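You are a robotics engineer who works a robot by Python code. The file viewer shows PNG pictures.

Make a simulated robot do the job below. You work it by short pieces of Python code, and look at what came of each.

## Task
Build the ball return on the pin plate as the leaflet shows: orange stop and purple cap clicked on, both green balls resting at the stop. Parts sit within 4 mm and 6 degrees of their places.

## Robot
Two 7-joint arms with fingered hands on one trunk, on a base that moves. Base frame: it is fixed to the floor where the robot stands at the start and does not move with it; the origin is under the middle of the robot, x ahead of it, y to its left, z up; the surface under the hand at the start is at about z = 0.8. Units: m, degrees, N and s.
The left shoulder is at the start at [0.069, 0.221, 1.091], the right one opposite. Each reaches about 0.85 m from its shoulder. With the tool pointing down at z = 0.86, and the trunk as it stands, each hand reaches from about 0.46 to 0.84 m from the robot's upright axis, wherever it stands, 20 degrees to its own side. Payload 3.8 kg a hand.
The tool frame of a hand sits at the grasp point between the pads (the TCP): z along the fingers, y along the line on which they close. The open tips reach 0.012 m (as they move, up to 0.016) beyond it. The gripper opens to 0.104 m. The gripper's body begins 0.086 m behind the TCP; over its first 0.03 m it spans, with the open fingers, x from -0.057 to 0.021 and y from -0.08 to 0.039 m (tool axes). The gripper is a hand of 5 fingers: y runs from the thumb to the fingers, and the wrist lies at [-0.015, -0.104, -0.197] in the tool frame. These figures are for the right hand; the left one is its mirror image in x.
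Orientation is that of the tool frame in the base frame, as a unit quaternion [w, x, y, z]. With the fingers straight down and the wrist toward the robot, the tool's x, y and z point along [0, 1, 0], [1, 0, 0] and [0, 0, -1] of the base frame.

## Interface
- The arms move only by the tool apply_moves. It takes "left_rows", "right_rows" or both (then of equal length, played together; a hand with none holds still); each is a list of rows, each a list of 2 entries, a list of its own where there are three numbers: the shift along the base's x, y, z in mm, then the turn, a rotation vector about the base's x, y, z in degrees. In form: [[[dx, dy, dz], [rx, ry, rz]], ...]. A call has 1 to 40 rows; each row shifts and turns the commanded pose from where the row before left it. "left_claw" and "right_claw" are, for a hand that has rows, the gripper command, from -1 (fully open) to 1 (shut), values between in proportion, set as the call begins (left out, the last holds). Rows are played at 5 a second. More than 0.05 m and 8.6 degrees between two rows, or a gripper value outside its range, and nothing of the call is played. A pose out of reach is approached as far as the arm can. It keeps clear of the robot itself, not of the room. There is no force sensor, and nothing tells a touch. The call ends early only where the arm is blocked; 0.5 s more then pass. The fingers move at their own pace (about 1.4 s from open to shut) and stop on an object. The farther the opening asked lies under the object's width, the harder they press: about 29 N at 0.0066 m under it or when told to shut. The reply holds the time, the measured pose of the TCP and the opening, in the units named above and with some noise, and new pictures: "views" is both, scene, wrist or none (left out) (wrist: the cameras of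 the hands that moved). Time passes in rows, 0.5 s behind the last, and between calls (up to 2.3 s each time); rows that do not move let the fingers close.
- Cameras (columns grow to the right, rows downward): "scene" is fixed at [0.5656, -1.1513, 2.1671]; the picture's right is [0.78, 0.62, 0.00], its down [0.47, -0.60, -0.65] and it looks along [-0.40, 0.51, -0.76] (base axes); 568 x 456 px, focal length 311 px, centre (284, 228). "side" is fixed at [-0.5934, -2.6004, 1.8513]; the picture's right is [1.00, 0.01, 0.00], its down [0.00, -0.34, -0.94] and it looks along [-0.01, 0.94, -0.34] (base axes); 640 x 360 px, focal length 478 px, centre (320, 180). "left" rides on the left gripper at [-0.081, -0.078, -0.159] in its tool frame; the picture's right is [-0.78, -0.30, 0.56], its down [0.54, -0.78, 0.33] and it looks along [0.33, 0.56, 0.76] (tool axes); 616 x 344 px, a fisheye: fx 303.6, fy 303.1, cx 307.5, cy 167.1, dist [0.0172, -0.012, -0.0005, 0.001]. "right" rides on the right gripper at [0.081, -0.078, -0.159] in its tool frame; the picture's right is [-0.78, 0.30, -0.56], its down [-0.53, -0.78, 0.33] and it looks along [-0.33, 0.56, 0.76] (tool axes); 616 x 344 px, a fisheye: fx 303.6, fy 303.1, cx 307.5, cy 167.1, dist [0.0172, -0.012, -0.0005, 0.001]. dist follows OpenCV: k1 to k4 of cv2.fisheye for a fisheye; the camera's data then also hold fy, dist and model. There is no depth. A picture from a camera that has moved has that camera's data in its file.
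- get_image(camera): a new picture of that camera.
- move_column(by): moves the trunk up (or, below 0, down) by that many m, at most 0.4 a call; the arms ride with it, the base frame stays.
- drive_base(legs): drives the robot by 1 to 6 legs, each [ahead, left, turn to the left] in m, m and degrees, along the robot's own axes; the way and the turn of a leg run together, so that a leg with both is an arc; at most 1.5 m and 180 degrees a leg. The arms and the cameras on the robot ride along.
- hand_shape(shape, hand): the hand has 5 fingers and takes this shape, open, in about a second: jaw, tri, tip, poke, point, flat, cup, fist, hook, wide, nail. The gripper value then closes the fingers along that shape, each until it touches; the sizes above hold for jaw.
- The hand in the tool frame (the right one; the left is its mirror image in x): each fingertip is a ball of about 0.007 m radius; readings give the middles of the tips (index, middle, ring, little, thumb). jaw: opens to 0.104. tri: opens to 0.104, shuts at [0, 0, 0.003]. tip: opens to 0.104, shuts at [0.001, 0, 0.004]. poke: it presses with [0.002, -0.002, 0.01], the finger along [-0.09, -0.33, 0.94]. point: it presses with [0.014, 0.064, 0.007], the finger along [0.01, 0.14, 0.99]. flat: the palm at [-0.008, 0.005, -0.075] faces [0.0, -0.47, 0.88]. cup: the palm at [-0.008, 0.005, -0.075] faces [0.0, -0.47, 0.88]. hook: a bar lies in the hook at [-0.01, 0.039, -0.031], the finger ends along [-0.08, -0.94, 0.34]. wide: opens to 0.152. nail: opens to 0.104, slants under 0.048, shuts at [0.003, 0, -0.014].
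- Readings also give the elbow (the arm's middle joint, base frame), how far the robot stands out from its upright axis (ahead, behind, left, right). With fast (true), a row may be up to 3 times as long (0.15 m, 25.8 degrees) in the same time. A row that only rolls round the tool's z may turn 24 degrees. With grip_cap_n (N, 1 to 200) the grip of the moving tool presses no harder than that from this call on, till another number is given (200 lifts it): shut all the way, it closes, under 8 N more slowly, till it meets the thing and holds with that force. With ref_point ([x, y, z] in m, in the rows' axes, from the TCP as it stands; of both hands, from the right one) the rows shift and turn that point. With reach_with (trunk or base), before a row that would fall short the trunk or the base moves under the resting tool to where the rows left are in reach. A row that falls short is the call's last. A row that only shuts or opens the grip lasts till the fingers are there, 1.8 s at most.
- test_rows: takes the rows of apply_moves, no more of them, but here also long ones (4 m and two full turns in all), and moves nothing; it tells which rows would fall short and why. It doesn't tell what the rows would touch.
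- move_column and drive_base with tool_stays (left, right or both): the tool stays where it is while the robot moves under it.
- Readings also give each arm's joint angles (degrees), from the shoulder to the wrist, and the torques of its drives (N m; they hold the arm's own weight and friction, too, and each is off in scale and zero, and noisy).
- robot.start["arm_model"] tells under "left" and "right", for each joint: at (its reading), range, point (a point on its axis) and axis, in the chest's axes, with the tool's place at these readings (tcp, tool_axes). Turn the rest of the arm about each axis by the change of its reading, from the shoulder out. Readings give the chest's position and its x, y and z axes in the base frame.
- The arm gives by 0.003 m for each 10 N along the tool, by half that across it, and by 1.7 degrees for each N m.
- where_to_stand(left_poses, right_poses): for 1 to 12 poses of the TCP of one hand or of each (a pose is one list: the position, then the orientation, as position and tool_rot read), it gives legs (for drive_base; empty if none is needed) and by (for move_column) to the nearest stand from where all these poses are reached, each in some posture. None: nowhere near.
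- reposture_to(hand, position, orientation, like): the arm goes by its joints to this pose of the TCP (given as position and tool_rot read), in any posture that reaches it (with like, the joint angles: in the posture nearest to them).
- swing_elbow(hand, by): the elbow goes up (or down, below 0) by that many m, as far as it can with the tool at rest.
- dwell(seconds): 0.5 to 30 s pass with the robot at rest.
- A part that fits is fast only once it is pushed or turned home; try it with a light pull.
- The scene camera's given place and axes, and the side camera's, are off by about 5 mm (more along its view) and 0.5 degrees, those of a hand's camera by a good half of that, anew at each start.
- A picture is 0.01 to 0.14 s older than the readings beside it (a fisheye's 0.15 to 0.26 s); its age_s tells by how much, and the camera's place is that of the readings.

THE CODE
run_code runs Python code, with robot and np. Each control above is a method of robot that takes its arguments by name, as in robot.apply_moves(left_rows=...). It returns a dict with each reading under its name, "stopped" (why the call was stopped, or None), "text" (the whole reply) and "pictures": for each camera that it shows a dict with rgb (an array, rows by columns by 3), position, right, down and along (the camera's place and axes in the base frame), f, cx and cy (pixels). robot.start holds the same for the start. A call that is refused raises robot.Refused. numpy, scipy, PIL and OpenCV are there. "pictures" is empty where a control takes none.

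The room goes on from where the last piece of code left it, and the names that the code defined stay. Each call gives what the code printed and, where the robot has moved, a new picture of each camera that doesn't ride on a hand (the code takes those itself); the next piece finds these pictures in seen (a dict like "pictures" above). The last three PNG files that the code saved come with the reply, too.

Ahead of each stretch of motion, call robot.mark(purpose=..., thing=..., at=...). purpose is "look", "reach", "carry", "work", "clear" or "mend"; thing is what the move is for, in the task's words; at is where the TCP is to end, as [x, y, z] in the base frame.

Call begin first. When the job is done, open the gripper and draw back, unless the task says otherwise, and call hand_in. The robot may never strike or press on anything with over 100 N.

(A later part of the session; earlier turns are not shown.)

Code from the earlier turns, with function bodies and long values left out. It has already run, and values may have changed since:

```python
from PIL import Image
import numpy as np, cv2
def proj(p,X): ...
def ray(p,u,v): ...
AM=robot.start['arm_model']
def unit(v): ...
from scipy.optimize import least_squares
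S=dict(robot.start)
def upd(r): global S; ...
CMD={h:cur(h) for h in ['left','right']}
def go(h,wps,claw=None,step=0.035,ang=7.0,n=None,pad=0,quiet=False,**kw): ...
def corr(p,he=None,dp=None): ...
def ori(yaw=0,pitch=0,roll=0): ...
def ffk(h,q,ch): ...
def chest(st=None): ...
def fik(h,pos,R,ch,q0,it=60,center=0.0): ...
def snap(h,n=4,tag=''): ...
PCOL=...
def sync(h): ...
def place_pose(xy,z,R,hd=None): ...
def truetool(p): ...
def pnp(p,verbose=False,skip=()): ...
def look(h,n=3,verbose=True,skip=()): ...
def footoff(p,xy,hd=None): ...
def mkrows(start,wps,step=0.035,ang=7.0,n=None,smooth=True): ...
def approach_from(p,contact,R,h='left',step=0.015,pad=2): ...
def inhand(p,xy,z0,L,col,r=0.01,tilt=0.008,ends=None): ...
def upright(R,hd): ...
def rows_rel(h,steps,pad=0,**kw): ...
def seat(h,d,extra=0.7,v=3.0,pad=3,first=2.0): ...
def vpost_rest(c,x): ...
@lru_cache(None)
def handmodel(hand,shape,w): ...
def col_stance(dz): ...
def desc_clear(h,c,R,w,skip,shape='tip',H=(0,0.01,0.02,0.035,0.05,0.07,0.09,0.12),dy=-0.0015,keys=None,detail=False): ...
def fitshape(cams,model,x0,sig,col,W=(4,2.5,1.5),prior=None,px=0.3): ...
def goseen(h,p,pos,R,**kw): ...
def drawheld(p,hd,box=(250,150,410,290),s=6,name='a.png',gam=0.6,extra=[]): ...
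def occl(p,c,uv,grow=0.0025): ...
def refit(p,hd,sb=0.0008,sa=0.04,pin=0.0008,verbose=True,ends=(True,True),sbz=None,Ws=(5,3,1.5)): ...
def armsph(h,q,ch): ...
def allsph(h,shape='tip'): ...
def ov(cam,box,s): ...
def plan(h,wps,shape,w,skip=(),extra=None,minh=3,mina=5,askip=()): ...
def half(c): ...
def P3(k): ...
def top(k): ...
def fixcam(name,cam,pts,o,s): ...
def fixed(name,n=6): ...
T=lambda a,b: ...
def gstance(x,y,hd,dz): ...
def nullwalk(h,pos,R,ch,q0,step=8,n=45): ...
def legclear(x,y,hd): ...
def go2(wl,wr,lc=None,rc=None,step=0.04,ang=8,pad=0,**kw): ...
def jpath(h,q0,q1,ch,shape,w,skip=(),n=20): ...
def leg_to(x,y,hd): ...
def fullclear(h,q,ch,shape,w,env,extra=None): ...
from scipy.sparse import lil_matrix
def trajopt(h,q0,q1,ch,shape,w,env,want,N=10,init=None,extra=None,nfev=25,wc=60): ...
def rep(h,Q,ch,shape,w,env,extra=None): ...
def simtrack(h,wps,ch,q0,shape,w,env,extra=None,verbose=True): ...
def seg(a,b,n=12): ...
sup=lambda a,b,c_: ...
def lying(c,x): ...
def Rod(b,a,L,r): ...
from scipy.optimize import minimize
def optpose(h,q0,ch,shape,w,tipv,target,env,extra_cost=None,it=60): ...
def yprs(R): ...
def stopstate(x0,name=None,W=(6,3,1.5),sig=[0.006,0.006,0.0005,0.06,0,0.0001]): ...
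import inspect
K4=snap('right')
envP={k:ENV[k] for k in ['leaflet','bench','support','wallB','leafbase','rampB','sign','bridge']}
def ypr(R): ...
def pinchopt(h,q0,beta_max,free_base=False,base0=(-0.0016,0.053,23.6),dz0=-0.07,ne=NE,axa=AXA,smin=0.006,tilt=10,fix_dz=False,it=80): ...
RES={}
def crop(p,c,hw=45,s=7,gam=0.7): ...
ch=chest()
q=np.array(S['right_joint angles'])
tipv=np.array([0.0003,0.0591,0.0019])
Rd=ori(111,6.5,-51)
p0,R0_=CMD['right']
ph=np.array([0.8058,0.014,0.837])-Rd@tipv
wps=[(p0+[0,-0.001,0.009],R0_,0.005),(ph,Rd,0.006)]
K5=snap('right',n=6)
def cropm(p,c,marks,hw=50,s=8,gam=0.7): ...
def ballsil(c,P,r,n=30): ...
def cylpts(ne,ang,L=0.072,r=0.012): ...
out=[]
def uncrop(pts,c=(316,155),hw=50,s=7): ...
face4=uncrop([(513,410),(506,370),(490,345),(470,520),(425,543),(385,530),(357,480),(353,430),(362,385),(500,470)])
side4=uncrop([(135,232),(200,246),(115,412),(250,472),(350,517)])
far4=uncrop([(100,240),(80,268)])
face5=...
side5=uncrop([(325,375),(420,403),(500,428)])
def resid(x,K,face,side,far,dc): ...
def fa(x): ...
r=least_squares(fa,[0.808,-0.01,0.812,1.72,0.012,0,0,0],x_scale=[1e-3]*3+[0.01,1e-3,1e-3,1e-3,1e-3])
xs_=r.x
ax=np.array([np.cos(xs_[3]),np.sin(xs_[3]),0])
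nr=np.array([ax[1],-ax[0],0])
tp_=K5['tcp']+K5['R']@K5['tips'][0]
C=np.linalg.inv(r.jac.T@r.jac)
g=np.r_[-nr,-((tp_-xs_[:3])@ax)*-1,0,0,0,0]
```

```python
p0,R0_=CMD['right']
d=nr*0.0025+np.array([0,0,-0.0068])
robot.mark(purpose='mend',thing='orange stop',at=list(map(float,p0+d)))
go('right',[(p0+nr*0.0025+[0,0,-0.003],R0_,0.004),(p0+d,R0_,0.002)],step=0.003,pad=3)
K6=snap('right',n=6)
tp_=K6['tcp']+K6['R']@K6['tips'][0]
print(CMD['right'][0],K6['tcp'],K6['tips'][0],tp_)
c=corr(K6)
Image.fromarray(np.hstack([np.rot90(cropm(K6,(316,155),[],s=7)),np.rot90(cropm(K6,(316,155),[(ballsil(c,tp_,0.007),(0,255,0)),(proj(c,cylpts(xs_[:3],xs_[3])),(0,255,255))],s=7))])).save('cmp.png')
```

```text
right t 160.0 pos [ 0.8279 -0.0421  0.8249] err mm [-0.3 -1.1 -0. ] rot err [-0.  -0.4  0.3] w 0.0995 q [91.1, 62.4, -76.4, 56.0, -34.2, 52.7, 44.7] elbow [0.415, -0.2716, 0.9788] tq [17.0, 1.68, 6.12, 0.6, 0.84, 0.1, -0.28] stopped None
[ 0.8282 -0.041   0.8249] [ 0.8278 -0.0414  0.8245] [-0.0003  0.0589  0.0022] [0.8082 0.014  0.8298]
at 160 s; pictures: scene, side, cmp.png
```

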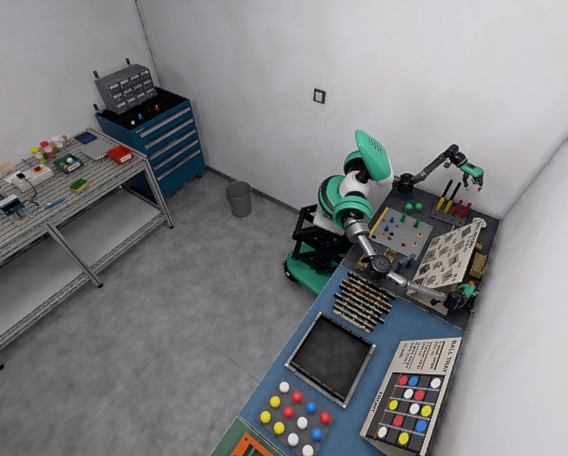

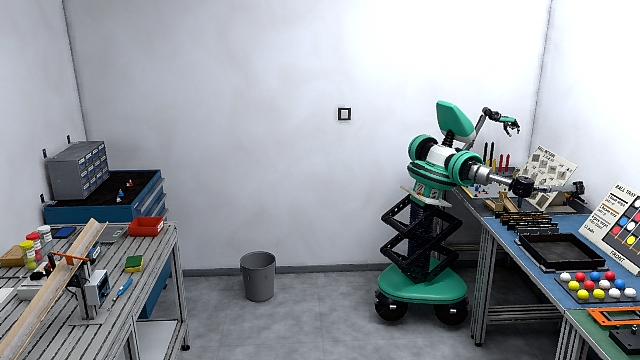

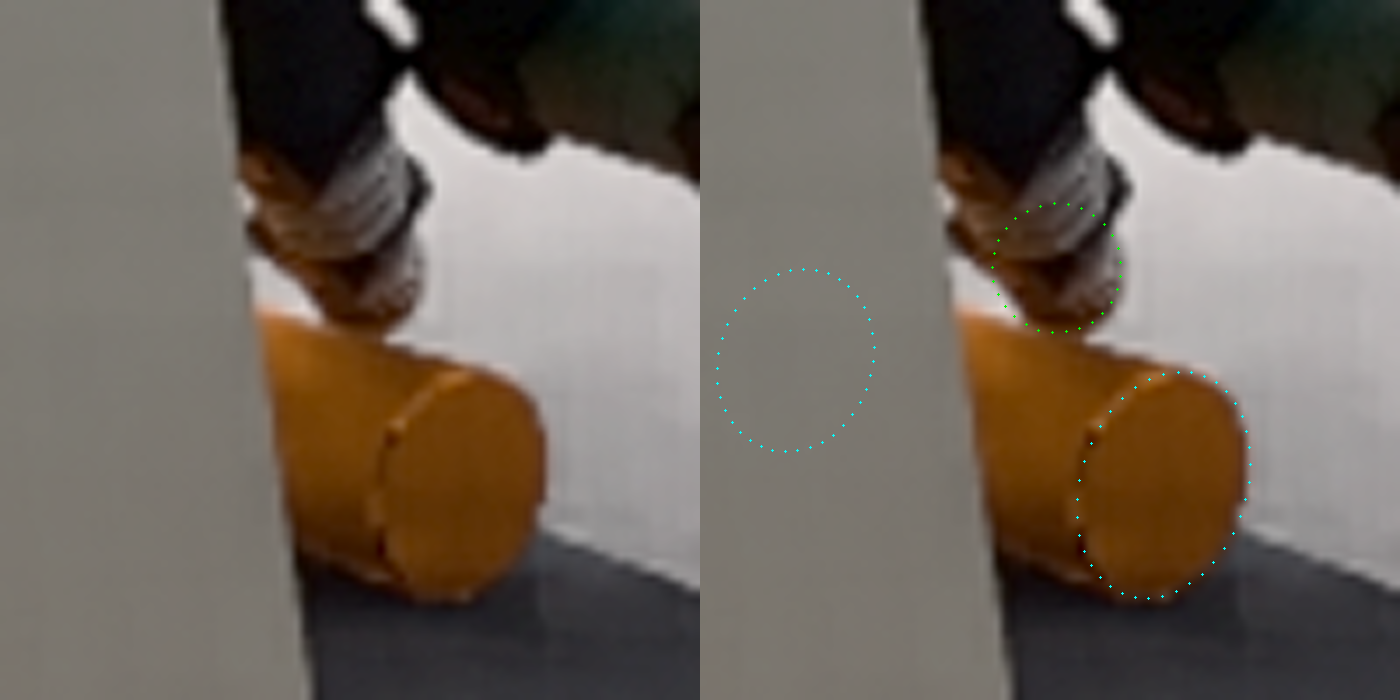

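```python
p0,R0_=CMD['right']
go('right',[(p0+nr*0.0005+[0,0,-0.0032],R0_,0.002)],step=0.002,pad=3)
K7=snap('right',n=6)
tp_=K7['tcp']+K7['R']@K7['tips'][0]
print(CMD['right'][0],K7['tcp'],K7['tips'][0],tp_)
c=corr(K7)
Image.fromarray(np.hstack([np.rot90(cropm(K6,(316,155),[],s=7)),np.rot90(cropm(K7,(316,155),[(ballsil(c,tp_,0.007),(0,255,0)),(proj(c,cylpts(xs_[:3],xs_[3])),(0,255,255))],s=7))])).save('cmp.png')
```

```text
right t 161.9 pos [ 0.8276 -0.0394  0.8232] err mm [-1.1  1.5  1.5] rot err [ 0.3 -0.5  0.3] w 0.0947 q [90.6, 62.2, -76.2, 56.0, -33.8, 52.5, 44.4] elbow [0.4159, -0.2722, 0.9783] tq [15.86, 1.7, 5.13, -0.13, 0.38, 0.18, -0.32] stopped None
[ 0.8287 -0.0409  0.8217] [ 0.8272 -0.0391  0.8234] [0.0003 0.0576 0.0021] [0.8078 0.0149 0.8285]
at 163 s; pictures: scene, side, cmp.png
```

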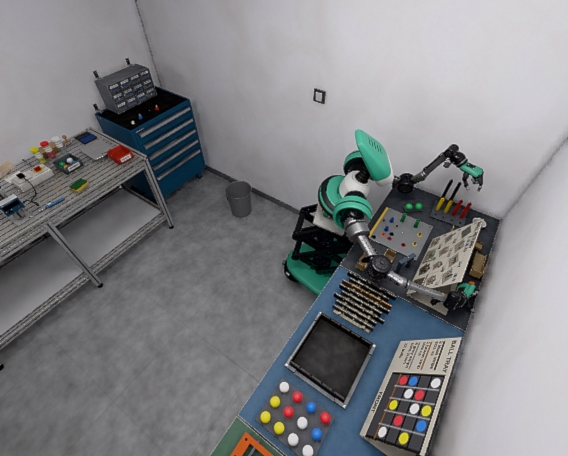

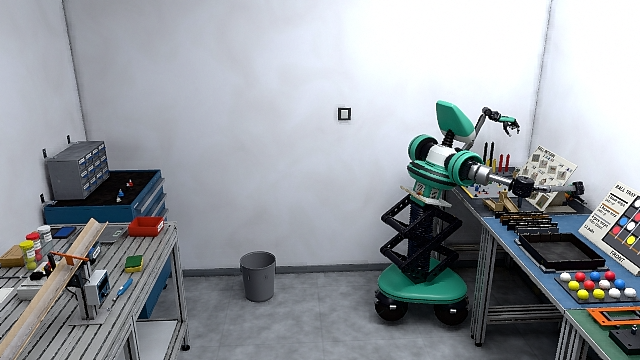

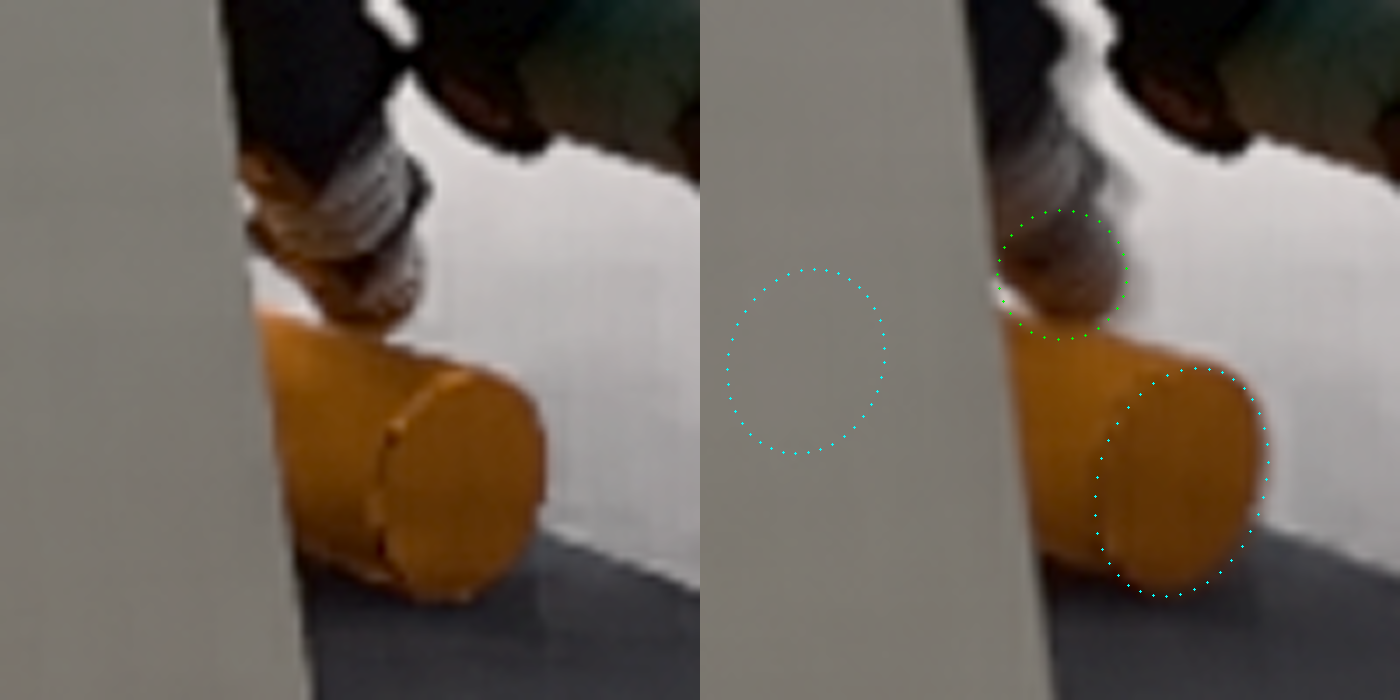

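```python
L_=[snap('right',n=1) for i in range(4)]
Image.fromarray(np.hstack([np.rot90(cropm(K,(316,155),[],hw=40,s=5)) for K in L_])).save('cmp.png')
for K in L_: print(K['position'],K['age_s'])
g=robot.get_image(camera='right'); print(g['text'][:600])
```

```text
[ 0.6939 -0.1781  0.8498] 0.231
[ 0.6939 -0.1781  0.8498] 0.231
[ 0.6939 -0.1781  0.8498] 0.231
[ 0.6939 -0.1781  0.8498] 0.231
taken
at 165 s; pictures: cmp.png
```

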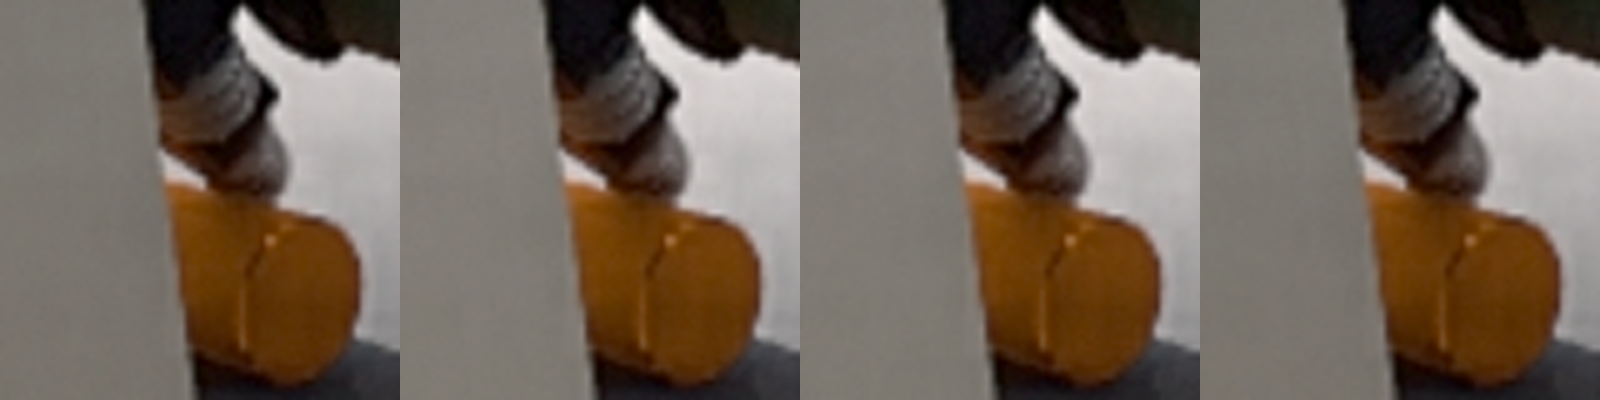

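```python
upd(robot.dwell(seconds=0.5))
K8=snap('right',n=1)
tp_=K8['tcp']+K8['R']@K8['tips'][0]
print(CMD['right'][0],K8['tcp'],K8['tips'][0],tp_,S['right_grip_width'],S['right_joint torques'])
for K in (K5,K6,K7,K8): print(K['position'],K['along'])
c=corr(K8)
Image.fromarray(np.hstack([np.rot90(cropm(K6,(316,155),[],s=7)),np.rot90(cropm(K8,(316,155),[(ballsil(c,tp_,0.007),(0,255,0)),(proj(c,cylpts(xs_[:3],xs_[3])),(0,255,255))],s=7))])).save('cmp.png')
```

```text
[ 0.8287 -0.0409  0.8217] [ 0.8269 -0.0386  0.8234] [0.0002 0.0513 0.0044] [0.8114 0.0104 0.8266] 0.0972 [13.64, 3.22, 3.76, -0.71, -0.13, 0.3, -0.34]
[ 0.69   -0.1806  0.8592] [ 0.5406  0.8271 -0.1539]
[ 0.6951 -0.1811  0.8523] [ 0.5382  0.8286 -0.1538]
[ 0.6944 -0.1788  0.8501] [ 0.5392  0.8292 -0.1473]
[ 0.694  -0.1784  0.8498] [ 0.5397  0.8292 -0.1456]
at 165 s; pictures: scene, side, cmp.png
```

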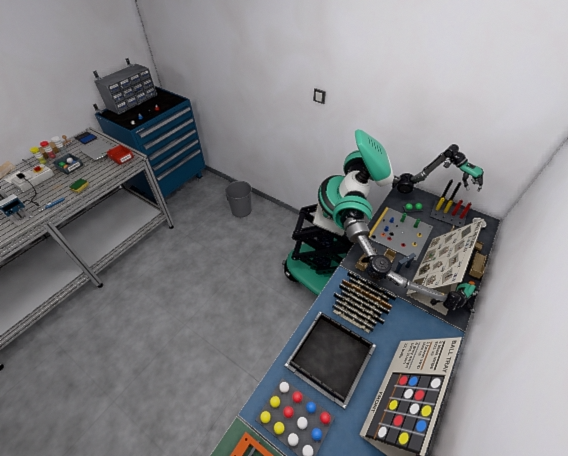

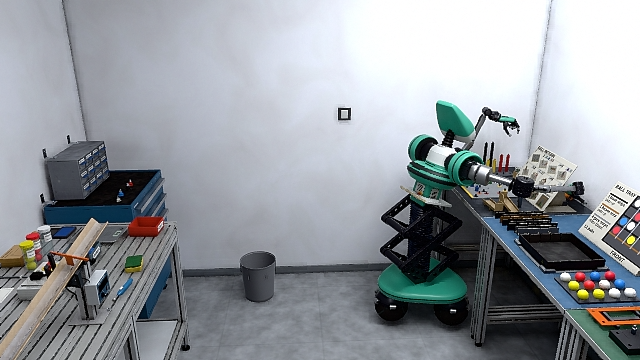

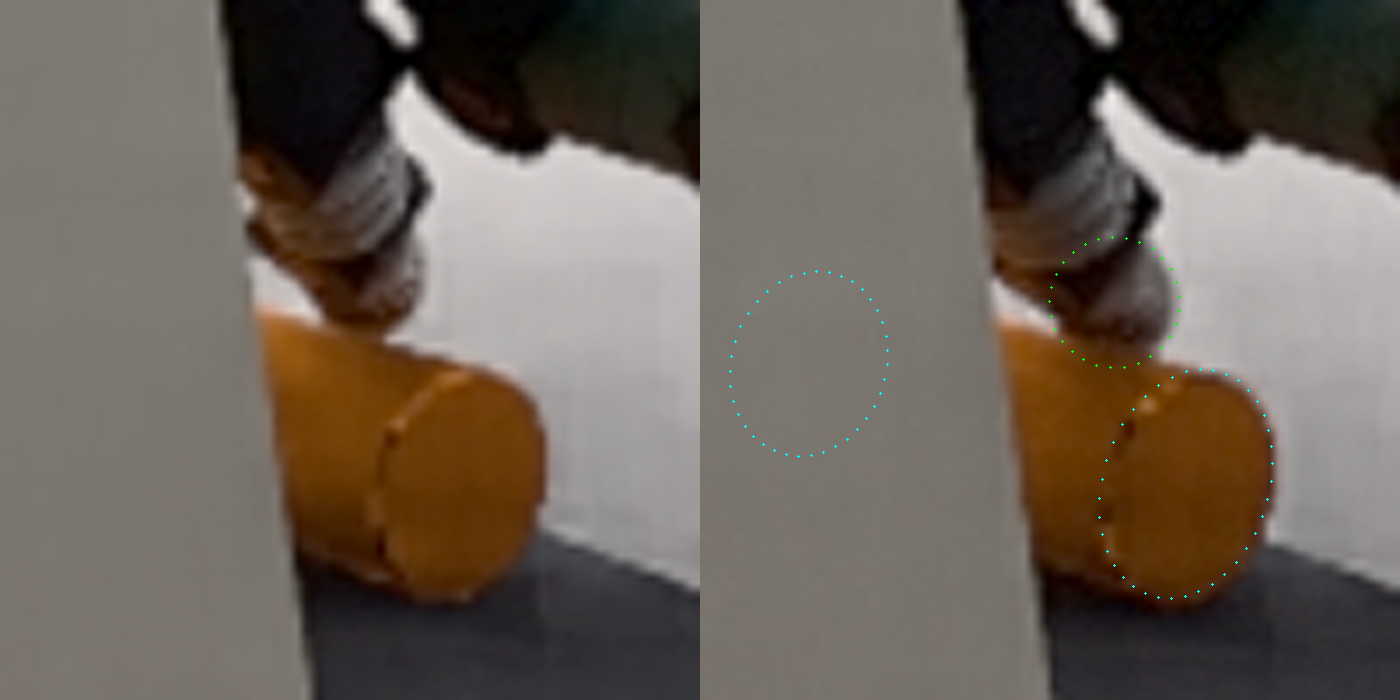

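```python
o=ffk('right',np.array(S['right_joint angles']),chest())
pts_,axs_=o[2],o[3]
Jt=np.array([np.cross(a,tp_-p) for p,a in zip(pts_,axs_)])
dt=np.array([13.64,3.22,3.76,-0.71,-0.13,0.3,-0.34])-np.array([17.25,1.4,6.5,0.4,0.86,0.09,-0.26])
wt=np.array([1,1,1,2,5,5,5.])
print('F',np.linalg.lstsq(-Jt*wt[:,None],dt*wt,rcond=None)[0])
p0,R0_=CMD['right']
robot.mark(purpose='mend',thing='orange stop',at=list(map(float,p0-ax*0.009)))
go('right',[(p0-ax*0.009,R0_,0.0023)],step=0.0023,pad=3)
upd(robot.dwell(seconds=0.5))
K9=snap('right',n=1)
tp_=K9['tcp']+K9['R']@K9['tips'][0]
print(CMD['right'][0],K9['tcp'],K9['tips'][0],tp_,S['right_grip_width'],S['right_joint torques'])
c=corr(K9)
Image.fromarray(np.hstack([np.rot90(cropm(K8,(316,155),[],s=7)),np.rot90(cropm(K9,(316,155),[(ballsil(c,tp_,0.007),(0,255,0)),(proj(c,cylpts(xs_[:3],xs_[3])),(0,255,255))],s=7))])).save('cmp.png')
```

```text
F [0.7728 2.6888 4.3977]
right t 167.5 pos [ 0.8298 -0.0483  0.825 ] err mm [-0.3  1.5  3.3] rot err [ 0.4 -0.3  0.1] w 0.0923 q [90.5, 62.1, -75.7, 54.0, -33.2, 54.2, 43.4] elbow [0.4151, -0.2706, 0.9798] tq [13.91, 3.07, 4.31, -0.45, -0.02, 0.31, -0.3] stopped None
[ 0.8301 -0.0498  0.8217] [ 0.8303 -0.0503  0.8236] [0.     0.051  0.0037] [ 0.8146 -0.0018  0.8272] 0.0928 [14.39, 2.82, 4.25, -0.08, 0.07, 0.38, -0.34]
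at 168 s; pictures: scene, side, cmp.png
```

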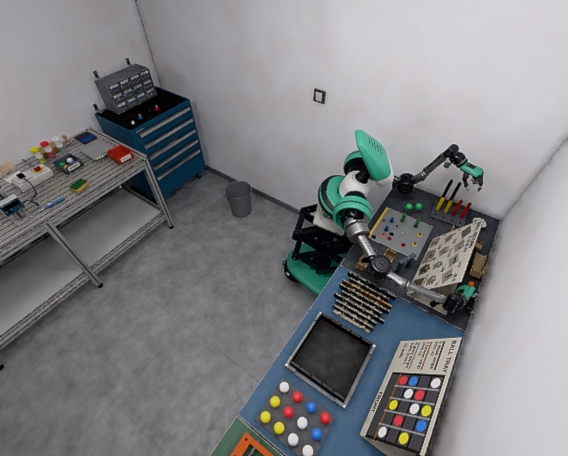

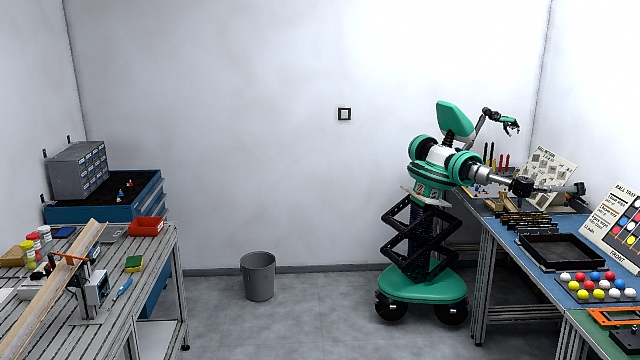

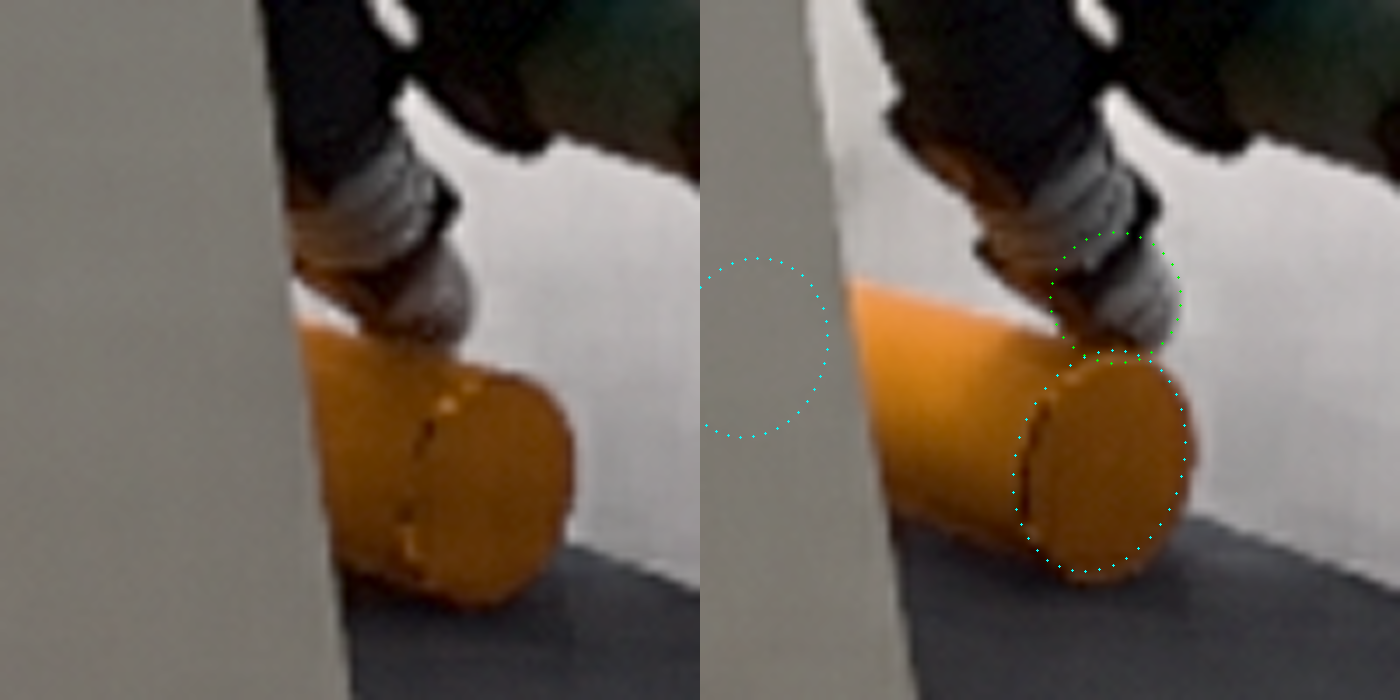

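```python
NE=np.array([0.8135,-0.0065,0.811]); AXA=np.radians(99.3)
ax=np.array([np.cos(AXA),np.sin(AXA),0]); nr=np.array([ax[1],-ax[0],0])
for dx in (0,-0.01,-0.02,-0.03):
    for nm,q0,bm,tl in [('b',[105,58,-111,50,-1,45,147],15,10),('b',[105,58,-111,50,-1,45,147],15,20),('cur',[109,55,-81,44,-29,80,33],45,15),('cur',[109,55,-81,44,-29,80,33],52,15)]:
        o=pinchopt('right',q0,bm,ne=NE+nr*dx,axa=AXA,tilt=tl); RES[nm,bm,tl,dx]=o
        print(dx,nm,bm,tl,'t %.1f viol %.1f dz %.3f'%(o['t'],o['viol'],o['dz']),o['q'].round(),o['ypr'].round(),o['p'],o['wr'],(o['cl']*1000).round()[:6])
```

```text
0 b 15 10 t -2.4 viol -0.0 dz -0.067 [ 101.   59. -109.   55.    3.   34.  147.] [10.  8. 56.] [ 0.8122 -0.003   0.8152] [ 0.7255 -0.1921  0.8965] [ 2. -2. -2. -2. 25. 68.]
0 b 15 20 t -2.4 viol -0.0 dz -0.067 [ 101.   59. -109.   55.    3.   34.  147.] [10.  8. 56.] [ 0.8122 -0.003   0.8152] [ 0.7255 -0.1921  0.8965] [ 2. -2. -2. -2. 25. 68.]
0 cur 45 15 t -33.9 viol -0.0 dz -0.066 [ 101.   32. -140.   27.   42.   79.  -19.] [144.  -3. -80.] [0.7918 0.1101 0.814 ] [ 0.7626 -0.1049  0.8664] [-25. -34. -14.  25. -17. -21.]
0 cur 52 15 t -5.6 viol -0.0 dz -0.175 [107.  56. -77.  49. -35.  78.  11.] [146. -15. -69.] [0.808  0.015  0.8145] [ 0.7727 -0.1775  0.922 ] [-4. -6. -6. 13. -6. 31.]
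-0.01 b 15 10 t 1.1 viol -0.0 dz -0.098 [ 112.   60. -114.   56.   -8.   41.  155.] [17.  7. 51.] [ 0.8022 -0.0022  0.8154] [ 0.7376 -0.1921  0.9132] [ 3.  1.  1.  1. 20. 64.]
-0.01 b 15 20 t 1.1 viol -0.0 dz -0.098 [ 112.   60. -114.   56.   -8.   41.  155.] [17.  7. 51.] [ 0.8022 -0.0022  0.8154] [ 0.7376 -0.1921  0.9132] [ 3.  1.  1.  1. 20. 64.]
-0.01 cur 45 15 t -12.9 viol -0.0 dz -0.097 [ 109.   52. -112.   44.   -7.   72.   -7.] [146. -15. -70.] [0.7973 0.0141 0.811 ] [ 0.7614 -0.1787  0.9176] [-11. -10. -13.  27. -13.  34.]
-0.01 cur 52 15 t -22.5 viol -0.0 dz -0.022 [  97.   46. -122.   38.   15.   66.  -21.] [139. -14. -74.] [0.7964 0.0186 0.8143] [ 0.7369 -0.1764  0.9053] [-20. -22. -18.  27. -23.  24.]
-0.02 b 15 10 t 3.8 viol -0.0 dz -0.156 [ 125.   62. -114.   60.  -21.   49.  166.] [22.  5. 48.] [ 0.7923 -0.0017  0.8155] [ 0.7463 -0.1904  0.9257] [ 6.  4.  4.  4. 11. 60.]
-0.02 b 15 20 t 3.8 viol -0.0 dz -0.156 [ 125.   62. -114.   60.  -21.   49.  166.] [22.  5. 48.] [ 0.7923 -0.0017  0.8155] [ 0.7463 -0.1904  0.9257] [ 6.  4.  4.  4. 11. 60.]
-0.02 cur 45 15 t -50.0 viol -589.2 dz -0.180 [ -60.  -17. -141.  138.  158. -109.  166.] [-117.  -32.   80.] [ 0.2111 -0.1167  1.0343] [0.0718 0.0429 1.105 ] [326.  45. 447. 616. 329. 558.]
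-0.02 cur 52 15 t -22.6 viol -0.0 dz 0.026 [ 80.   4. -76.  14. -37.  46.   2.] [137. -15. -69.] [0.7364 0.3231 0.8146] [0.6732 0.1393 0.9245] [-21.  -3. -23.  64.  -6.  25.]
-0.03 b 15 10 t 3.2 viol -0.0 dz -0.143 [ 120.   62. -110.   59.  -24.   51.  166.] [24.  4. 48.] [ 0.7834 -0.0024  0.8155] [ 0.7462 -0.1908  0.9294] [ 5.  3.  3.  9.  5. 59.]
-0.03 b 15 20 t 3.2 viol -0.0 dz -0.146 [ 122.   62. -111.   59.  -23.   51.  166.] [24.  4. 48.] [ 0.7834 -0.0024  0.8155] [ 0.7462 -0.1908  0.9294] [ 5.  3.  3.  9.  5. 59.]
-0.03 cur 45 15 t -22.2 viol -0.0 dz 0.004 [  90.   36. -136.   21.   29.   79.  -26.] [145. -15. -74.] [0.7771 0.0139 0.8108] [ 0.7374 -0.1844  0.9056] [-20. -22. -19.  47. -22.  40.]
-0.03 cur 52 15 t -35.9 viol -0.0 dz -0.096 [ 102.   36. -137.   15.   31.   98.  -23.] [155. -12. -81.] [0.7769 0.0234 0.8105] [ 0.7796 -0.1892  0.8787] [-28. -36. -17.  40. -11.  39.]
at 168 s; pictures: none, as the robot has not moved
```

```python
def seedq(h,p,R,c_,n=25):
    rg=np.array(AM[h]['range'],float); out=[]
    for i in range(n):
        q0=rg[:,0]+(rg[:,1]-rg[:,0])*np.random.rand(7); q0[0]=np.random.uniform(50,130); q0[1]=np.random.uniform(0,70); q0[3]=50
        o=fik(h,p,R,c_,q0)
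        if o[1]: out.append(o[0])
    return out
np.random.seed(0)
for base in [(-0.03,-0.38,-25),(-0.03,-0.45,-25)]:
    c_=gstance(*base,-0.08)
    sq=seedq('left',np.array([0.77,0.0,0.815]),ori(15,5,55),c_)
    print(len(sq))
    for q0 in sq[:4]:
        o=pinchopt('left',q0,15,ne=NE,axa=AXA,tilt=12,base0=base,dz0=-0.08)
        print('t %.1f viol %.1f dz %.3f'%(o['t'],o['viol'],o['dz']),o['q'].round(),o['ypr'].round(),o['p'],o['wr'],(o['cl']*1000).round()[:7])
# which spheres limit option b
o=RES['b',15,10,-0.02]
hm=np.array(handmodel('right','tip',0.036)); P=hm[:,:3]@o['R'].T+o['p']
for k,f in envP.items():
    d=f(P)-hm[:,3]; i=np.argsort(d)[:3]; print(k,[((hm[j]*1000).round().tolist(),round(d[j]*1000,1)) for j in i])
```

```text
24
t -2.5 viol -0.0 dz -0.127 [ 88.  -1.  65.  64. -97. -36. -20.] [ 8. 12. 56.] [ 0.812  -0.0028  0.8151] [ 0.7087 -0.1751  0.9126] [ -1. -13.  -2.  -3.  -2.  68. 177.]
t -41.2 viol -0.0 dz -0.085 [  60.   48.  -23.   61.  158.   71. -166.] [ 4. 12. 62.] [ 0.8116 -0.0015  0.8114] [ 0.699  -0.1761  0.893 ] [-25. -25. -10.  -0. -16.  69. 218.]
t -2.8 viol -0.0 dz -0.174 [ 125.   -3.  110.   68.    1.   19. -166.] [ 9. 12. 56.] [ 0.812  -0.003   0.8151] [ 0.7101 -0.1762  0.9124] [ -1.  -3.  -1.  -3.  -1.  68. 185.]
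t -21.7 viol -0.0 dz 0.061 [  72.   34. -105.   14.   16.  -43.   52.] [-4. 12. 61.] [0.8108 0.0012 0.8144] [ 0.6752 -0.1547  0.8988] [-20. -19. -22.   5. -22.  63. 229.]
21
t -21.7 viol -0.0 dz 0.044 [  74.   44. -103.   20.   13.  -39.   52.] [-4. 12. 61.] [0.8108 0.0012 0.8142] [ 0.6754 -0.1548  0.8988] [-20. -19. -22.   5. -22.  63. 229.]
t -21.9 viol -0.0 dz 0.029 [ 73.  41. -83.  15.   4. -42.  44.] [ 1. 12. 61.] [ 0.8113 -0.0005  0.8122] [ 0.6896 -0.1669  0.8981] [-20. -19. -13.   1. -22.  67. 223.]
t -2.5 viol -0.0 dz -0.122 [100.   5.  86.  59.  64.  22. 159.] [ 8. 12. 56.] [ 0.812  -0.0028  0.8151] [ 0.7086 -0.175   0.9126] [  5.  -2.  -2.  -2.  -2.  68. 162.]
t -2.5 viol -0.0 dz -0.175 [131.   8. 117.  64. 158. -14.  26.] [ 8. 12. 56.] [ 0.812  -0.0029  0.8151] [ 0.7088 -0.1752  0.9126] [ -1.  -3.  -2.  -3.  -2.  68. 182.]
leaflet [([88.0, -89.0, -174.0, 22.0], np.float64(19.4)), ([84.0, -82.0, -165.0, 22.0], np.float64(28.6)), ([75.0, -88.0, -173.0, 21.0], np.float64(29.4))]
bench [([-47.0, 32.0, -45.0, 10.0], np.float64(3.8)), ([0.0, -25.0, 3.0, 7.0], np.float64(4.0)), ([-44.0, 24.0, -44.0, 9.0], np.float64(5.6))]
support [([88.0, -89.0, -174.0, 22.0], np.float64(3.8)), ([84.0, -82.0, -165.0, 22.0], np.float64(6.6)), ([75.0, -88.0, -173.0, 21.0], np.float64(8.5))]
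wallB [([-47.0, 25.0, -87.0, 11.0], np.float64(3.8)), ([-47.0, 26.0, -79.0, 11.0], np.float64(4.2)), ([-47.0, 28.0, -70.0, 10.0], np.float64(4.7))]
leafbase [([0.0, -25.0, 3.0, 7.0], np.float64(10.8)), ([0.0, -27.0, -3.0, 8.0], np.float64(12.0)), ([0.0, -29.0, -10.0, 8.0], np.float64(13.8))]
rampB [([0.0, 25.0, 4.0, 7.0], np.float64(60.0)), ([1.0, 30.0, -4.0, 8.0], np.float64(62.9)), ([2.0, 35.0, -11.0, 8.0], np.float64(65.7))]
sign [([-15.0, -104.0, -197.0, 36.0], np.float64(204.2)), ([-15.0, -96.0, -186.0, 37.0], np.float64(214.1)), ([-15.0, -88.0, -176.0, 39.0], np.float64(224.2))]
bridge [([88.0, -89.0, -174.0, 22.0], np.float64(209.7)), ([84.0, -82.0, -165.0, 22.0], np.float64(211.3)), ([75.0, -88.0, -173.0, 21.0], np.float64(214.3))]
at 168 s; pictures: none, as the robot has not moved
```

```python
def pinchopt2(h,q0,beta_max,off,ne,axa,base0=(-0.0016,0.053,23.6),dz0=-0.07,smin=0.006,tilt=12,fix_dz=False,it=100,gap=0.003,zr=(-0.001,0.004),ignore=()):
    ax=np.array([np.cos(axa),np.sin(axa),0]); nr=np.array([ax[1],-ax[0],0])
    w=2*(abs(off)+0.012+gap)
    hm=np.array(handmodel(h,'tip',round(w,3))); tipm=hm[:,2]>-0.012
    rg=np.array(AM[h]['range'],float)
    def cons(x):
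        qq=x[:7]*57.3; c_=gstance(*base0,x[7]/3); p,R=ffk(h,qq,c_)[:2]
        P=hm[:,:3]@R.T+p; A=armsph(h,qq,c_)[10:]
        out=[]
        for k,f in envP.items():
            if k in ignore: continue
            d=f(P)-hm[:,3]
            if k=='bench': d=np.where(tipm,d+0.006,d)
            out.append(np.sort(d)[:4]-x[8]/10)
            if k in('leaflet','support','bench','wallB','bridge'):
                out.append(np.sort(f(A[:,:3])-A[:,3])[:3]-x[8]/10-0.002)
        c=p+R[:,2]*0.003-ne; s=c@ax; yv=R[:,1]
        sb=abs(yv@ax)/max(abs(yv@nr),1e-3)
        out.append([s-0.019*sb-smin,0.04-s,(np.tan(np.radians(beta_max))-sb)*0.05,(np.sin(np.radians(tilt))-abs(yv[2]))*0.1,zr[1]-c[2],c[2]-zr[0],0.0003-abs(c@nr-off)])
        return np.concatenate(out)*30
    x0=np.r_[np.array(q0)/57.3,dz0*3,0]
    bnd=[((a+6)/57.3,(b-6)/57.3) for a,b in rg]; bnd[3]=(14/57.3,bnd[3][1])
    bnd+=[(dz0*3,dz0*3) if fix_dz else (-0.18*3,0.1*3)]+[(-0.5,0.3)]
    r=minimize(lambda x:-x[8]*10+0.002*np.sum((x[:7]-x0[:7])**2),x0,constraints={'type':'ineq','fun':cons},bounds=bnd,method='SLSQP',options=dict(maxiter=it,ftol=1e-5))
    qq=r.x[:7]*57.3; dz=r.x[7]/3; c_=gstance(*base0,dz); p,R=ffk(h,qq,c_)[:2]
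    return dict(t=r.x[8]*100,viol=cons(r.x).min()/30*1000,q=qq,dz=dz,p=p,R=R,ypr=ypr(R),wr=p+R@np.array([-0.015,-0.104,-0.197]),w=w,cl=fullclear(h,qq,c_,'tip',w,envP))
for dx,off in [(0,-0.008),(0,-0.014),(0,-0.02),(-0.015,0),(-0.02,0),(-0.025,0),(-0.03,0),(-0.035,0)]:
  for fx in (True,False):
    o=pinchopt2('right',[105,58,-111,50,-1,45,147],20,off,NE+nr*dx,AXA,fix_dz=fx)
    print(dx,off,'t %.1f viol %.1f dz %.3f'%(o['t'],o['viol'],o['dz']),o['q'].round(),o['ypr'].round(),o['p'],o['wr'],(o['cl']*1000).round()[:6])
```

```text
0 -0.008 t 0.7 viol -0.0 dz -0.070 [  99.   58. -102.   53.  -10.   40.  154.] [15.  7. 53.] [ 0.8044 -0.0026  0.8168] [ 0.7337 -0.1934  0.9086] [ 3.  1.  1.  1. 17. 64.]
0 -0.008 t 1.4 viol -0.0 dz -0.107 [ 110.   62. -106.   60.  -18.   39.  164.] [14.  6. 52.] [ 0.8043 -0.0019  0.8168] [ 0.7335 -0.1896  0.9148] [ 3.  1.  1.  1. 17. 63.]
0 -0.014 t 2.3 viol -0.0 dz -0.070 [ 98.  57. -99.  49. -12.  46. 151.] [19.  8. 52.] [ 0.7984 -0.002   0.8168] [ 0.7407 -0.1964  0.9101] [ 4.  2.  2.  2.  6. 59.]
0 -0.014 t 3.3 viol -0.0 dz -0.133 [ 117.   63. -109.   60.  -21.   44.  166.] [18.  6. 50.] [ 0.7985 -0.0021  0.8169] [ 0.7404 -0.1908  0.9211] [ 5.  3.  3.  3.  7. 60.]
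0 -0.02 t 1.2 viol -0.0 dz -0.070 [ 100.   58. -101.   52.  -16.   44.  158.] [18.  5. 52.] [ 0.7926 -0.0032  0.8169] [ 0.7361 -0.1939  0.9183] [ 3.  1.  2.  8.  1. 59.]
0 -0.02 t 2.7 viol -0.0 dz -0.146 [ 124.   60. -116.   57.  -19.   51.  166.] [22.  3. 49.] [ 0.7926 -0.0017  0.817 ] [ 0.7511 -0.1905  0.9287] [ 5.  3.  8.  3.  3. 55.]
-0.015 0 t 2.5 viol -0.0 dz -0.070 [ 100.   56. -104.   48.   -8.   47.  149.] [20.  8. 52.] [ 0.7974 -0.0019  0.8168] [ 0.7418 -0.1973  0.9094] [ 4.  2.  2.  2. 18. 62.]
-0.015 0 t 3.5 viol -0.0 dz -0.123 [ 111.   62. -102.   59.  -25.   45.  166.] [19.  6. 50.] [ 0.7975 -0.0021  0.8169] [ 0.7412 -0.1912  0.9214] [ 5.  3.  3.  3. 19. 63.]
-0.02 0 t 3.0 viol -0.0 dz -0.070 [  99.   55. -104.   44.   -1.   52.  141.] [23. 12. 54.] [ 0.7923 -0.0016  0.8167] [ 0.745  -0.2042  0.8977] [ 9.  3.  3.  3. 14. 60.]
-0.02 0 t 3.8 viol -0.0 dz -0.119 [ 117.   60. -115.   56.  -12.   48.  157.] [22.  6. 50.] [ 0.7925 -0.0018  0.8169] [ 0.7458 -0.1941  0.9203] [ 6.  4.  4.  4. 14. 61.]
-0.025 0 t 4.0 viol -0.0 dz -0.070 [  98.   53. -103.   42.   -3.   55.  141.] [26. 12. 53.] [ 0.7873 -0.0013  0.8168] [ 0.7493 -0.2048  0.9003] [ 8.  3.  4.  4.  9. 59.]
-0.025 0 t 5.1 viol -0.0 dz -0.153 [ 121.   62. -108.   58.  -25.   52.  166.] [25.  5. 48.] [ 0.7875 -0.0016  0.817 ] [ 0.7496 -0.1915  0.9281] [ 7.  5.  5.  5. 10. 60.]
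-0.03 0 t 5.0 viol -0.0 dz -0.070 [  98.   52. -102.   39.   -4.   59.  140.] [29. 12. 52.] [ 0.7823 -0.0009  0.8168] [ 0.7536 -0.205   0.9027] [ 7.  3.  5.  5.  5. 57.]
-0.03 0 t 5.4 viol -0.0 dz -0.140 [ 121.   59. -116.   54.  -13.   55.  156.] [28.  6. 49.] [ 0.7825 -0.0011  0.817 ] [ 0.7548 -0.1951  0.9239] [ 7.  5.  5.  5.  6. 58.]
-0.035 0 t 3.4 viol -0.0 dz -0.070 [  98.   54. -100.   43.  -13.   57.  148.] [28.  7. 51.] [ 0.7781 -0.002   0.8169] [ 0.7509 -0.2007  0.915 ] [ 5.  3.  3. 10.  3. 58.]
-0.035 0 t 4.8 viol -0.0 dz -0.173 [ 125.   61. -110.   56.  -24.   59.  166.] [29.  3. 48.] [ 0.7782 -0.0014  0.817 ] [ 0.758  -0.1912  0.9327] [ 7.  5.  9.  7.  5. 57.]
at 168 s; pictures: none, as the robot has not moved
```

```python
def pinchopt3(h,q0,beta_max,ne,axa,**k):
    return pinchopt2(h,q0,beta_max,0,ne,axa,gap=0.003+0.019*(1/np.cos(np.radians(beta_max))-1),**k)
for ne,a in [((0.80,-0.007),85),((0.79,-0.005),72),((0.80,-0.005),72),((0.80,-0.003),60),((0.79,-0.003),60),((0.785,-0.008),85),((0.825,-0.003),115),((0.80,-0.005),115)]:
    for nm,q0,bm in [('b',[105,58,-111,50,-1,45,147],25),('cur',[109,55,-81,44,-29,80,33],25),('cur',[109,55,-81,44,-29,80,33],38)]:
        o=pinchopt3('right',q0,bm,np.r_[ne,0.811],np.radians(a),it=60)
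        if o['viol']>-1: print(ne,a,nm,bm,'t %.1f dz %.3f'%(o['t'],o['dz']),o['q'].round(),o['ypr'].round(),o['p'],o['wr'],(o['cl']*1000).round()[:6])
Image.fromarray(np.rot90(cropm(K9,(316,150),[],hw=60,s=7))).save('cmp.png')
print(S['right_fingertips'])
```

```text
(0.8, -0.007) 85 b 25 t 1.4 dz -0.146 [ 122.   64. -113.   63.  -18.   41.  166.] [17.  6. 52.] [0.8014 0.0042 0.8168] [ 0.738  -0.1868  0.9135] [ 3.  1.  1.  1. 20. 57.]
(0.8, -0.007) 85 cur 25 t -32.6 dz -0.180 [ 114.   48. -118.   29.   18.   94.   -7.] [150.  -1. -84.] [0.7996 0.0066 0.8153] [ 0.7922 -0.2135  0.8525] [ -2. -33. -12.  30.  -4.  46.]
(0.8, -0.007) 85 cur 38 t -22.8 dz -0.040 [ 92.  36. -72.  21. -53.  82.  24.] [139.  -8. -46.] [0.8002 0.0141 0.8121] [ 0.7753 -0.1385  0.9732] [-21.  -1.  -3.  30.   9.  30.]
(0.79, -0.005) 72 b 25 t -8.1 dz -0.124 [ 127.   65. -128.   71.   -4.   29.  166.] [ 7.  2. 58.] [0.7951 0.0065 0.8166] [ 0.7098 -0.1809  0.903 ] [-6. -8. -8. 12. 15. 58.]
(0.79, -0.005) 72 cur 25 t -14.2 dz -0.059 [ 89.  48. -79.  33. -27.  79.  -4.] [145. -12. -70.] [0.7915 0.004  0.811 ] [ 0.7594 -0.1917  0.9136] [ -7. -14. -14.  39. -10.  48.]
(0.79, -0.005) 72 cur 38 t -14.3 dz -0.054 [ 81.  45. -59.  33. -42.  81.   4.] [143.  -8. -68.] [0.7918 0.0048 0.8111] [ 0.7579 -0.1909  0.9131] [-10. -14. -14.  37. -13.  45.]
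(0.8, -0.005) 72 b 25 t -6.1 dz -0.138 [ 128.   66. -125.   70.   -6.   29.  166.] [ 7.  5. 58.] [0.8051 0.0065 0.8166] [ 0.716  -0.1806  0.8998] [-4. -6. -6.  3. 22. 59.]
(0.8, -0.005) 72 cur 25 t -23.5 dz -0.006 [ 103.   36. -141.   28.   15.   68.    3.] [137. -12. -53.] [0.8024 0.0077 0.8168] [ 0.7558 -0.1516  0.9661] [-21.   2.  -8.  30.  10.  40.]
(0.8, -0.005) 72 cur 38 t 1.0 dz -0.175 [ 118.   60. -100.   54.  -16.   68.   40.] [128.  12. -54.] [0.8045 0.0113 0.8167] [ 0.7626 -0.1825  0.9195] [ 3.  2.  1. 30.  2. 34.]
(0.8, -0.003) 60 b 25 t -17.3 dz -0.143 [ 129.   71. -126.   81.    3.   14.  166.] [-5.  2. 67.] [0.8074 0.007  0.8162] [ 0.6852 -0.1698  0.8767] [-15. -17. -17.   6.   8.  56.]
(0.8, -0.003) 60 cur 25 t 2.9 dz -0.180 [112.  58. -88.  49. -23.  73.  42.] [129.  12. -54.] [0.8056 0.0072 0.8167] [ 0.7708 -0.1877  0.9199] [ 5.  3.  3. 30.  3. 41.]
(0.8, -0.003) 60 cur 38 t -15.6 dz -0.080 [ 105.   60. -105.   59.  -11.   54.    2.] [132. -12. -69.] [0.8036 0.0059 0.811 ] [ 0.7278 -0.1765  0.9152] [ -9. -13. -16.  29. -16.  41.]
(0.79, -0.003) 60 b 25 t -18.9 dz -0.126 [ 129.   70. -129.   82.    5.   14.  166.] [-5. -1. 67.] [0.7976 0.0072 0.8162] [ 0.6785 -0.1698  0.8821] [-17. -19. -19.  15.   6.  56.]
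(0.79, -0.003) 60 cur 25 t -21.9 dz 0.034 [  93.   45. -130.   44.   29.   51.  -24.] [126. -12. -71.] [0.7945 0.0081 0.8159] [ 0.6981 -0.1674  0.9147] [-20. -13. -22.  41. -16.  39.]
(0.79, -0.003) 60 cur 38 t -22.3 dz -0.055 [ 121.   61. -131.   79.    5.   21.    4.] [112. -12. -66.] [0.7986 0.0145 0.8118] [ 0.6692 -0.1278  0.9253] [-21.  -2. -22.  41.  -5.  23.]
(0.785, -0.008) 85 b 25 t 0.8 dz -0.138 [ 121.   63. -114.   62.  -18.   45.  166.] [20.  4. 52.] [0.7873 0.0045 0.8169] [ 0.7383 -0.1875  0.9197] [ 3.  1.  1. 11.  9. 55.]
(0.785, -0.008) 85 cur 25 t -13.6 dz -0.180 [110.  57. -84.  48. -29.  85.  10.] [151. -12. -68.] [0.7844 0.004  0.8111] [ 0.7724 -0.1915  0.9182] [  6.  -9. -14.  45.  -5.  51.]
(0.825, -0.003) 115 b 25 t -4.6 dz -0.153 [ 117.   66. -108.   67.  -12.   32.  166.] [ 9.  8. 60.] [0.8122 0.0215 0.8165] [ 0.7281 -0.173   0.8867] [-3. -5. -5. -5. 25. 43.]
(0.8, -0.005) 115 b 25 t 3.3 dz -0.136 [ 116.   63. -107.   60.  -22.   45.  166.] [19.  6. 50.] [ 0.797  -0.0002  0.8169] [ 0.7419 -0.1902  0.9205] [ 5.  3.  3.  3. 16. 60.]
[[0.0, 0.051, 0.0037], [-0.0089, -0.0037, -0.0463], [-0.0246, -0.0066, -0.0548], [-0.0366, -0.0077, -0.0625], [0.0006, -0.0588, 0.0018]]
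at 168 s; pictures: cmp.png
```

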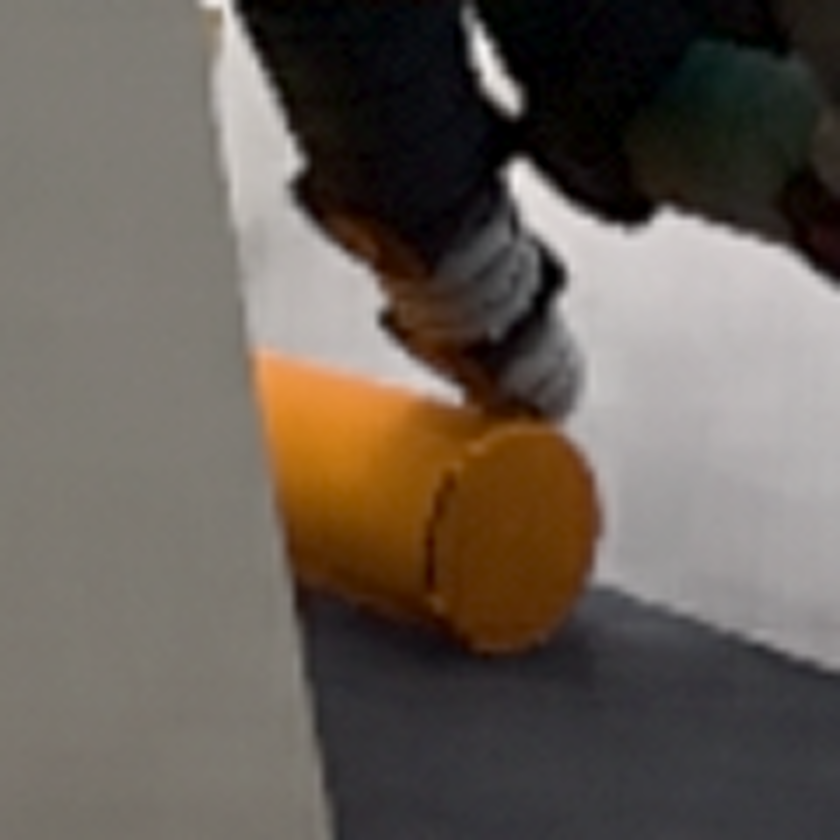

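```python
ch=chest(); q=np.array(S['right_joint angles'])
for dx,off in [(-0.009,-0.008),(-0.009,-0.012),(-0.009,-0.016),(-0.009,-0.02)]:
  for fx in (True,False):
    o=pinchopt2('right',[105,58,-111,50,-1,45,147],20,off,NE+nr*dx,AXA,fix_dz=fx,dz0=-0.066); RES[dx,off,fx]=o
    print(dx,off,'t %.1f viol %.1f dz %.3f'%(o['t'],o['viol'],o['dz']),o['q'].round(),o['ypr'].round(),o['p'],o['wr'],(o['cl']*1000).round()[:6])
print(ch,gstance(-0.0016,0.053,23.6,-0.066))
def jopt(h,q0,q1,ch,shape,w,env,want,N=12,init=None,nfev=40,wc=80,free_end=None):
    q0=np.array(q0,float); q1=np.array(q1,float)
    hm=np.array(handmodel(h,shape,w)); rg=np.array(AM[h]['range'],float)
    Q0=np.linspace(q0,q1,N+2)[1:-1] if init is None else np.array(init)
    def cl(qq):
        p,R=ffk(h,qq,ch)[:2]; A=armsph(h,qq,ch)[10:]
        P=np.vstack([hm[:,:3]@R.T+p,A[:,:3]]); rr=np.r_[hm[:,3],A[:,3]]
        return np.array([np.sqrt(np.sum(np.maximum(0,want.get(k,0.015)-(f(P)-rr))**4)+1e-16)**0.5 for k,f in env.items()])
    ne_=len(env)
    def f(x):
        Q=np.vstack([q0,x.reshape(-1,7),q1])
        return np.r_[(np.diff(Q,axis=0)/57.3).ravel(),np.concatenate([cl(qq) for qq in Q[1:-1]])*wc]
    sp=lil_matrix(((N+1)*7+N*ne_,N*7),dtype=int)
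    for i in range(N):
        for j in range(7): sp[i*7+j,i*7+j]=1; sp[(i+1)*7+j,i*7+j]=1
        sp[(N+1)*7+i*ne_:(N+1)*7+(i+1)*ne_,i*7:(i+1)*7]=1
    r=least_squares(f,Q0.ravel(),jac_sparsity=sp,max_nfev=nfev,bounds=(np.tile(rg[:,0]+3,N),np.tile(rg[:,1]-3,N)),diff_step=1e-4)
    return np.vstack([q0,r.x.reshape(-1,7),q1])
```

```text
-0.009 -0.008 t 2.4 viol -0.0 dz -0.066 [  99.   54. -107.   44.    3.   50.  140.] [22. 12. 54.] [ 0.7953 -0.0017  0.8167] [ 0.7426 -0.2036  0.8961] [ 8.  1.  2.  2.  9. 59.]
-0.009 -0.008 t 3.4 viol -0.0 dz -0.103 [ 107.   60. -103.   55.  -19.   46.  159.] [20.  6. 50.] [ 0.7955 -0.0019  0.8169] [ 0.7433 -0.1936  0.9188] [ 5.  3.  3.  3. 10. 60.]
-0.009 -0.012 t 3.1 viol -0.0 dz -0.066 [ 96.  55. -98.  45. -12.  51. 149.] [23.  8. 52.] [ 0.792  -0.0017  0.8168] [ 0.746  -0.199   0.9107] [ 5.  3.  3.  4.  3. 57.]
-0.009 -0.012 t 4.3 viol -0.0 dz -0.141 [ 118.   62. -107.   59.  -24.   49.  166.] [22.  5. 49.] [ 0.7921 -0.0019  0.817 ] [ 0.7457 -0.1915  0.9253] [ 6.  4.  5.  4.  4. 58.]
-0.009 -0.016 t 1.6 viol -0.0 dz -0.066 [ 95.  58. -92.  51. -23.  47. 159.] [20.  5. 51.] [ 0.7876 -0.0033  0.8169] [ 0.7378 -0.195   0.92  ] [ 4.  2.  2. 11.  2. 59.]
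-0.009 -0.016 t 3.1 viol -0.0 dz -0.142 [ 120.   60. -111.   56.  -22.   53.  166.] [24.  2. 49.] [ 0.7876 -0.0018  0.817 ] [ 0.7527 -0.1907  0.9308] [ 5.  3.  7.  5.  3. 55.]
-0.009 -0.02 t 0.3 viol -0.0 dz -0.066 [ 96.  51. -97.  37. -14.  60. 149.] [27.  6. 52.] [ 0.7841 -0.0013  0.8168] [ 0.7575 -0.2005  0.9142] [ 2.  1.  0.  4.  0. 50.]
-0.009 -0.02 t 1.5 viol -0.0 dz -0.172 [ 129.   57. -119.   51.  -18.   61.  166.] [28.  0. 49.] [ 0.7842 -0.0008  0.817 ] [ 0.7671 -0.1902  0.9339] [ 3.  1.  1.  1.  5. 49.]
(array([0.0491, 0.0774, 1.031 ]), array([[ 0.8725, -0.4042,  0.2744],
       [ 0.3855,  0.9147,  0.1216],
       [-0.3001, -0.0003,  0.9539]])) (array([0.042 , 0.0721, 1.031 ]), array([[ 0.8837, -0.4003,  0.2423],
       [ 0.3861,  0.9164,  0.1059],
       [-0.2644,  0.    ,  0.9644]]))
at 168 s; pictures: none, as the robot has not moved
```

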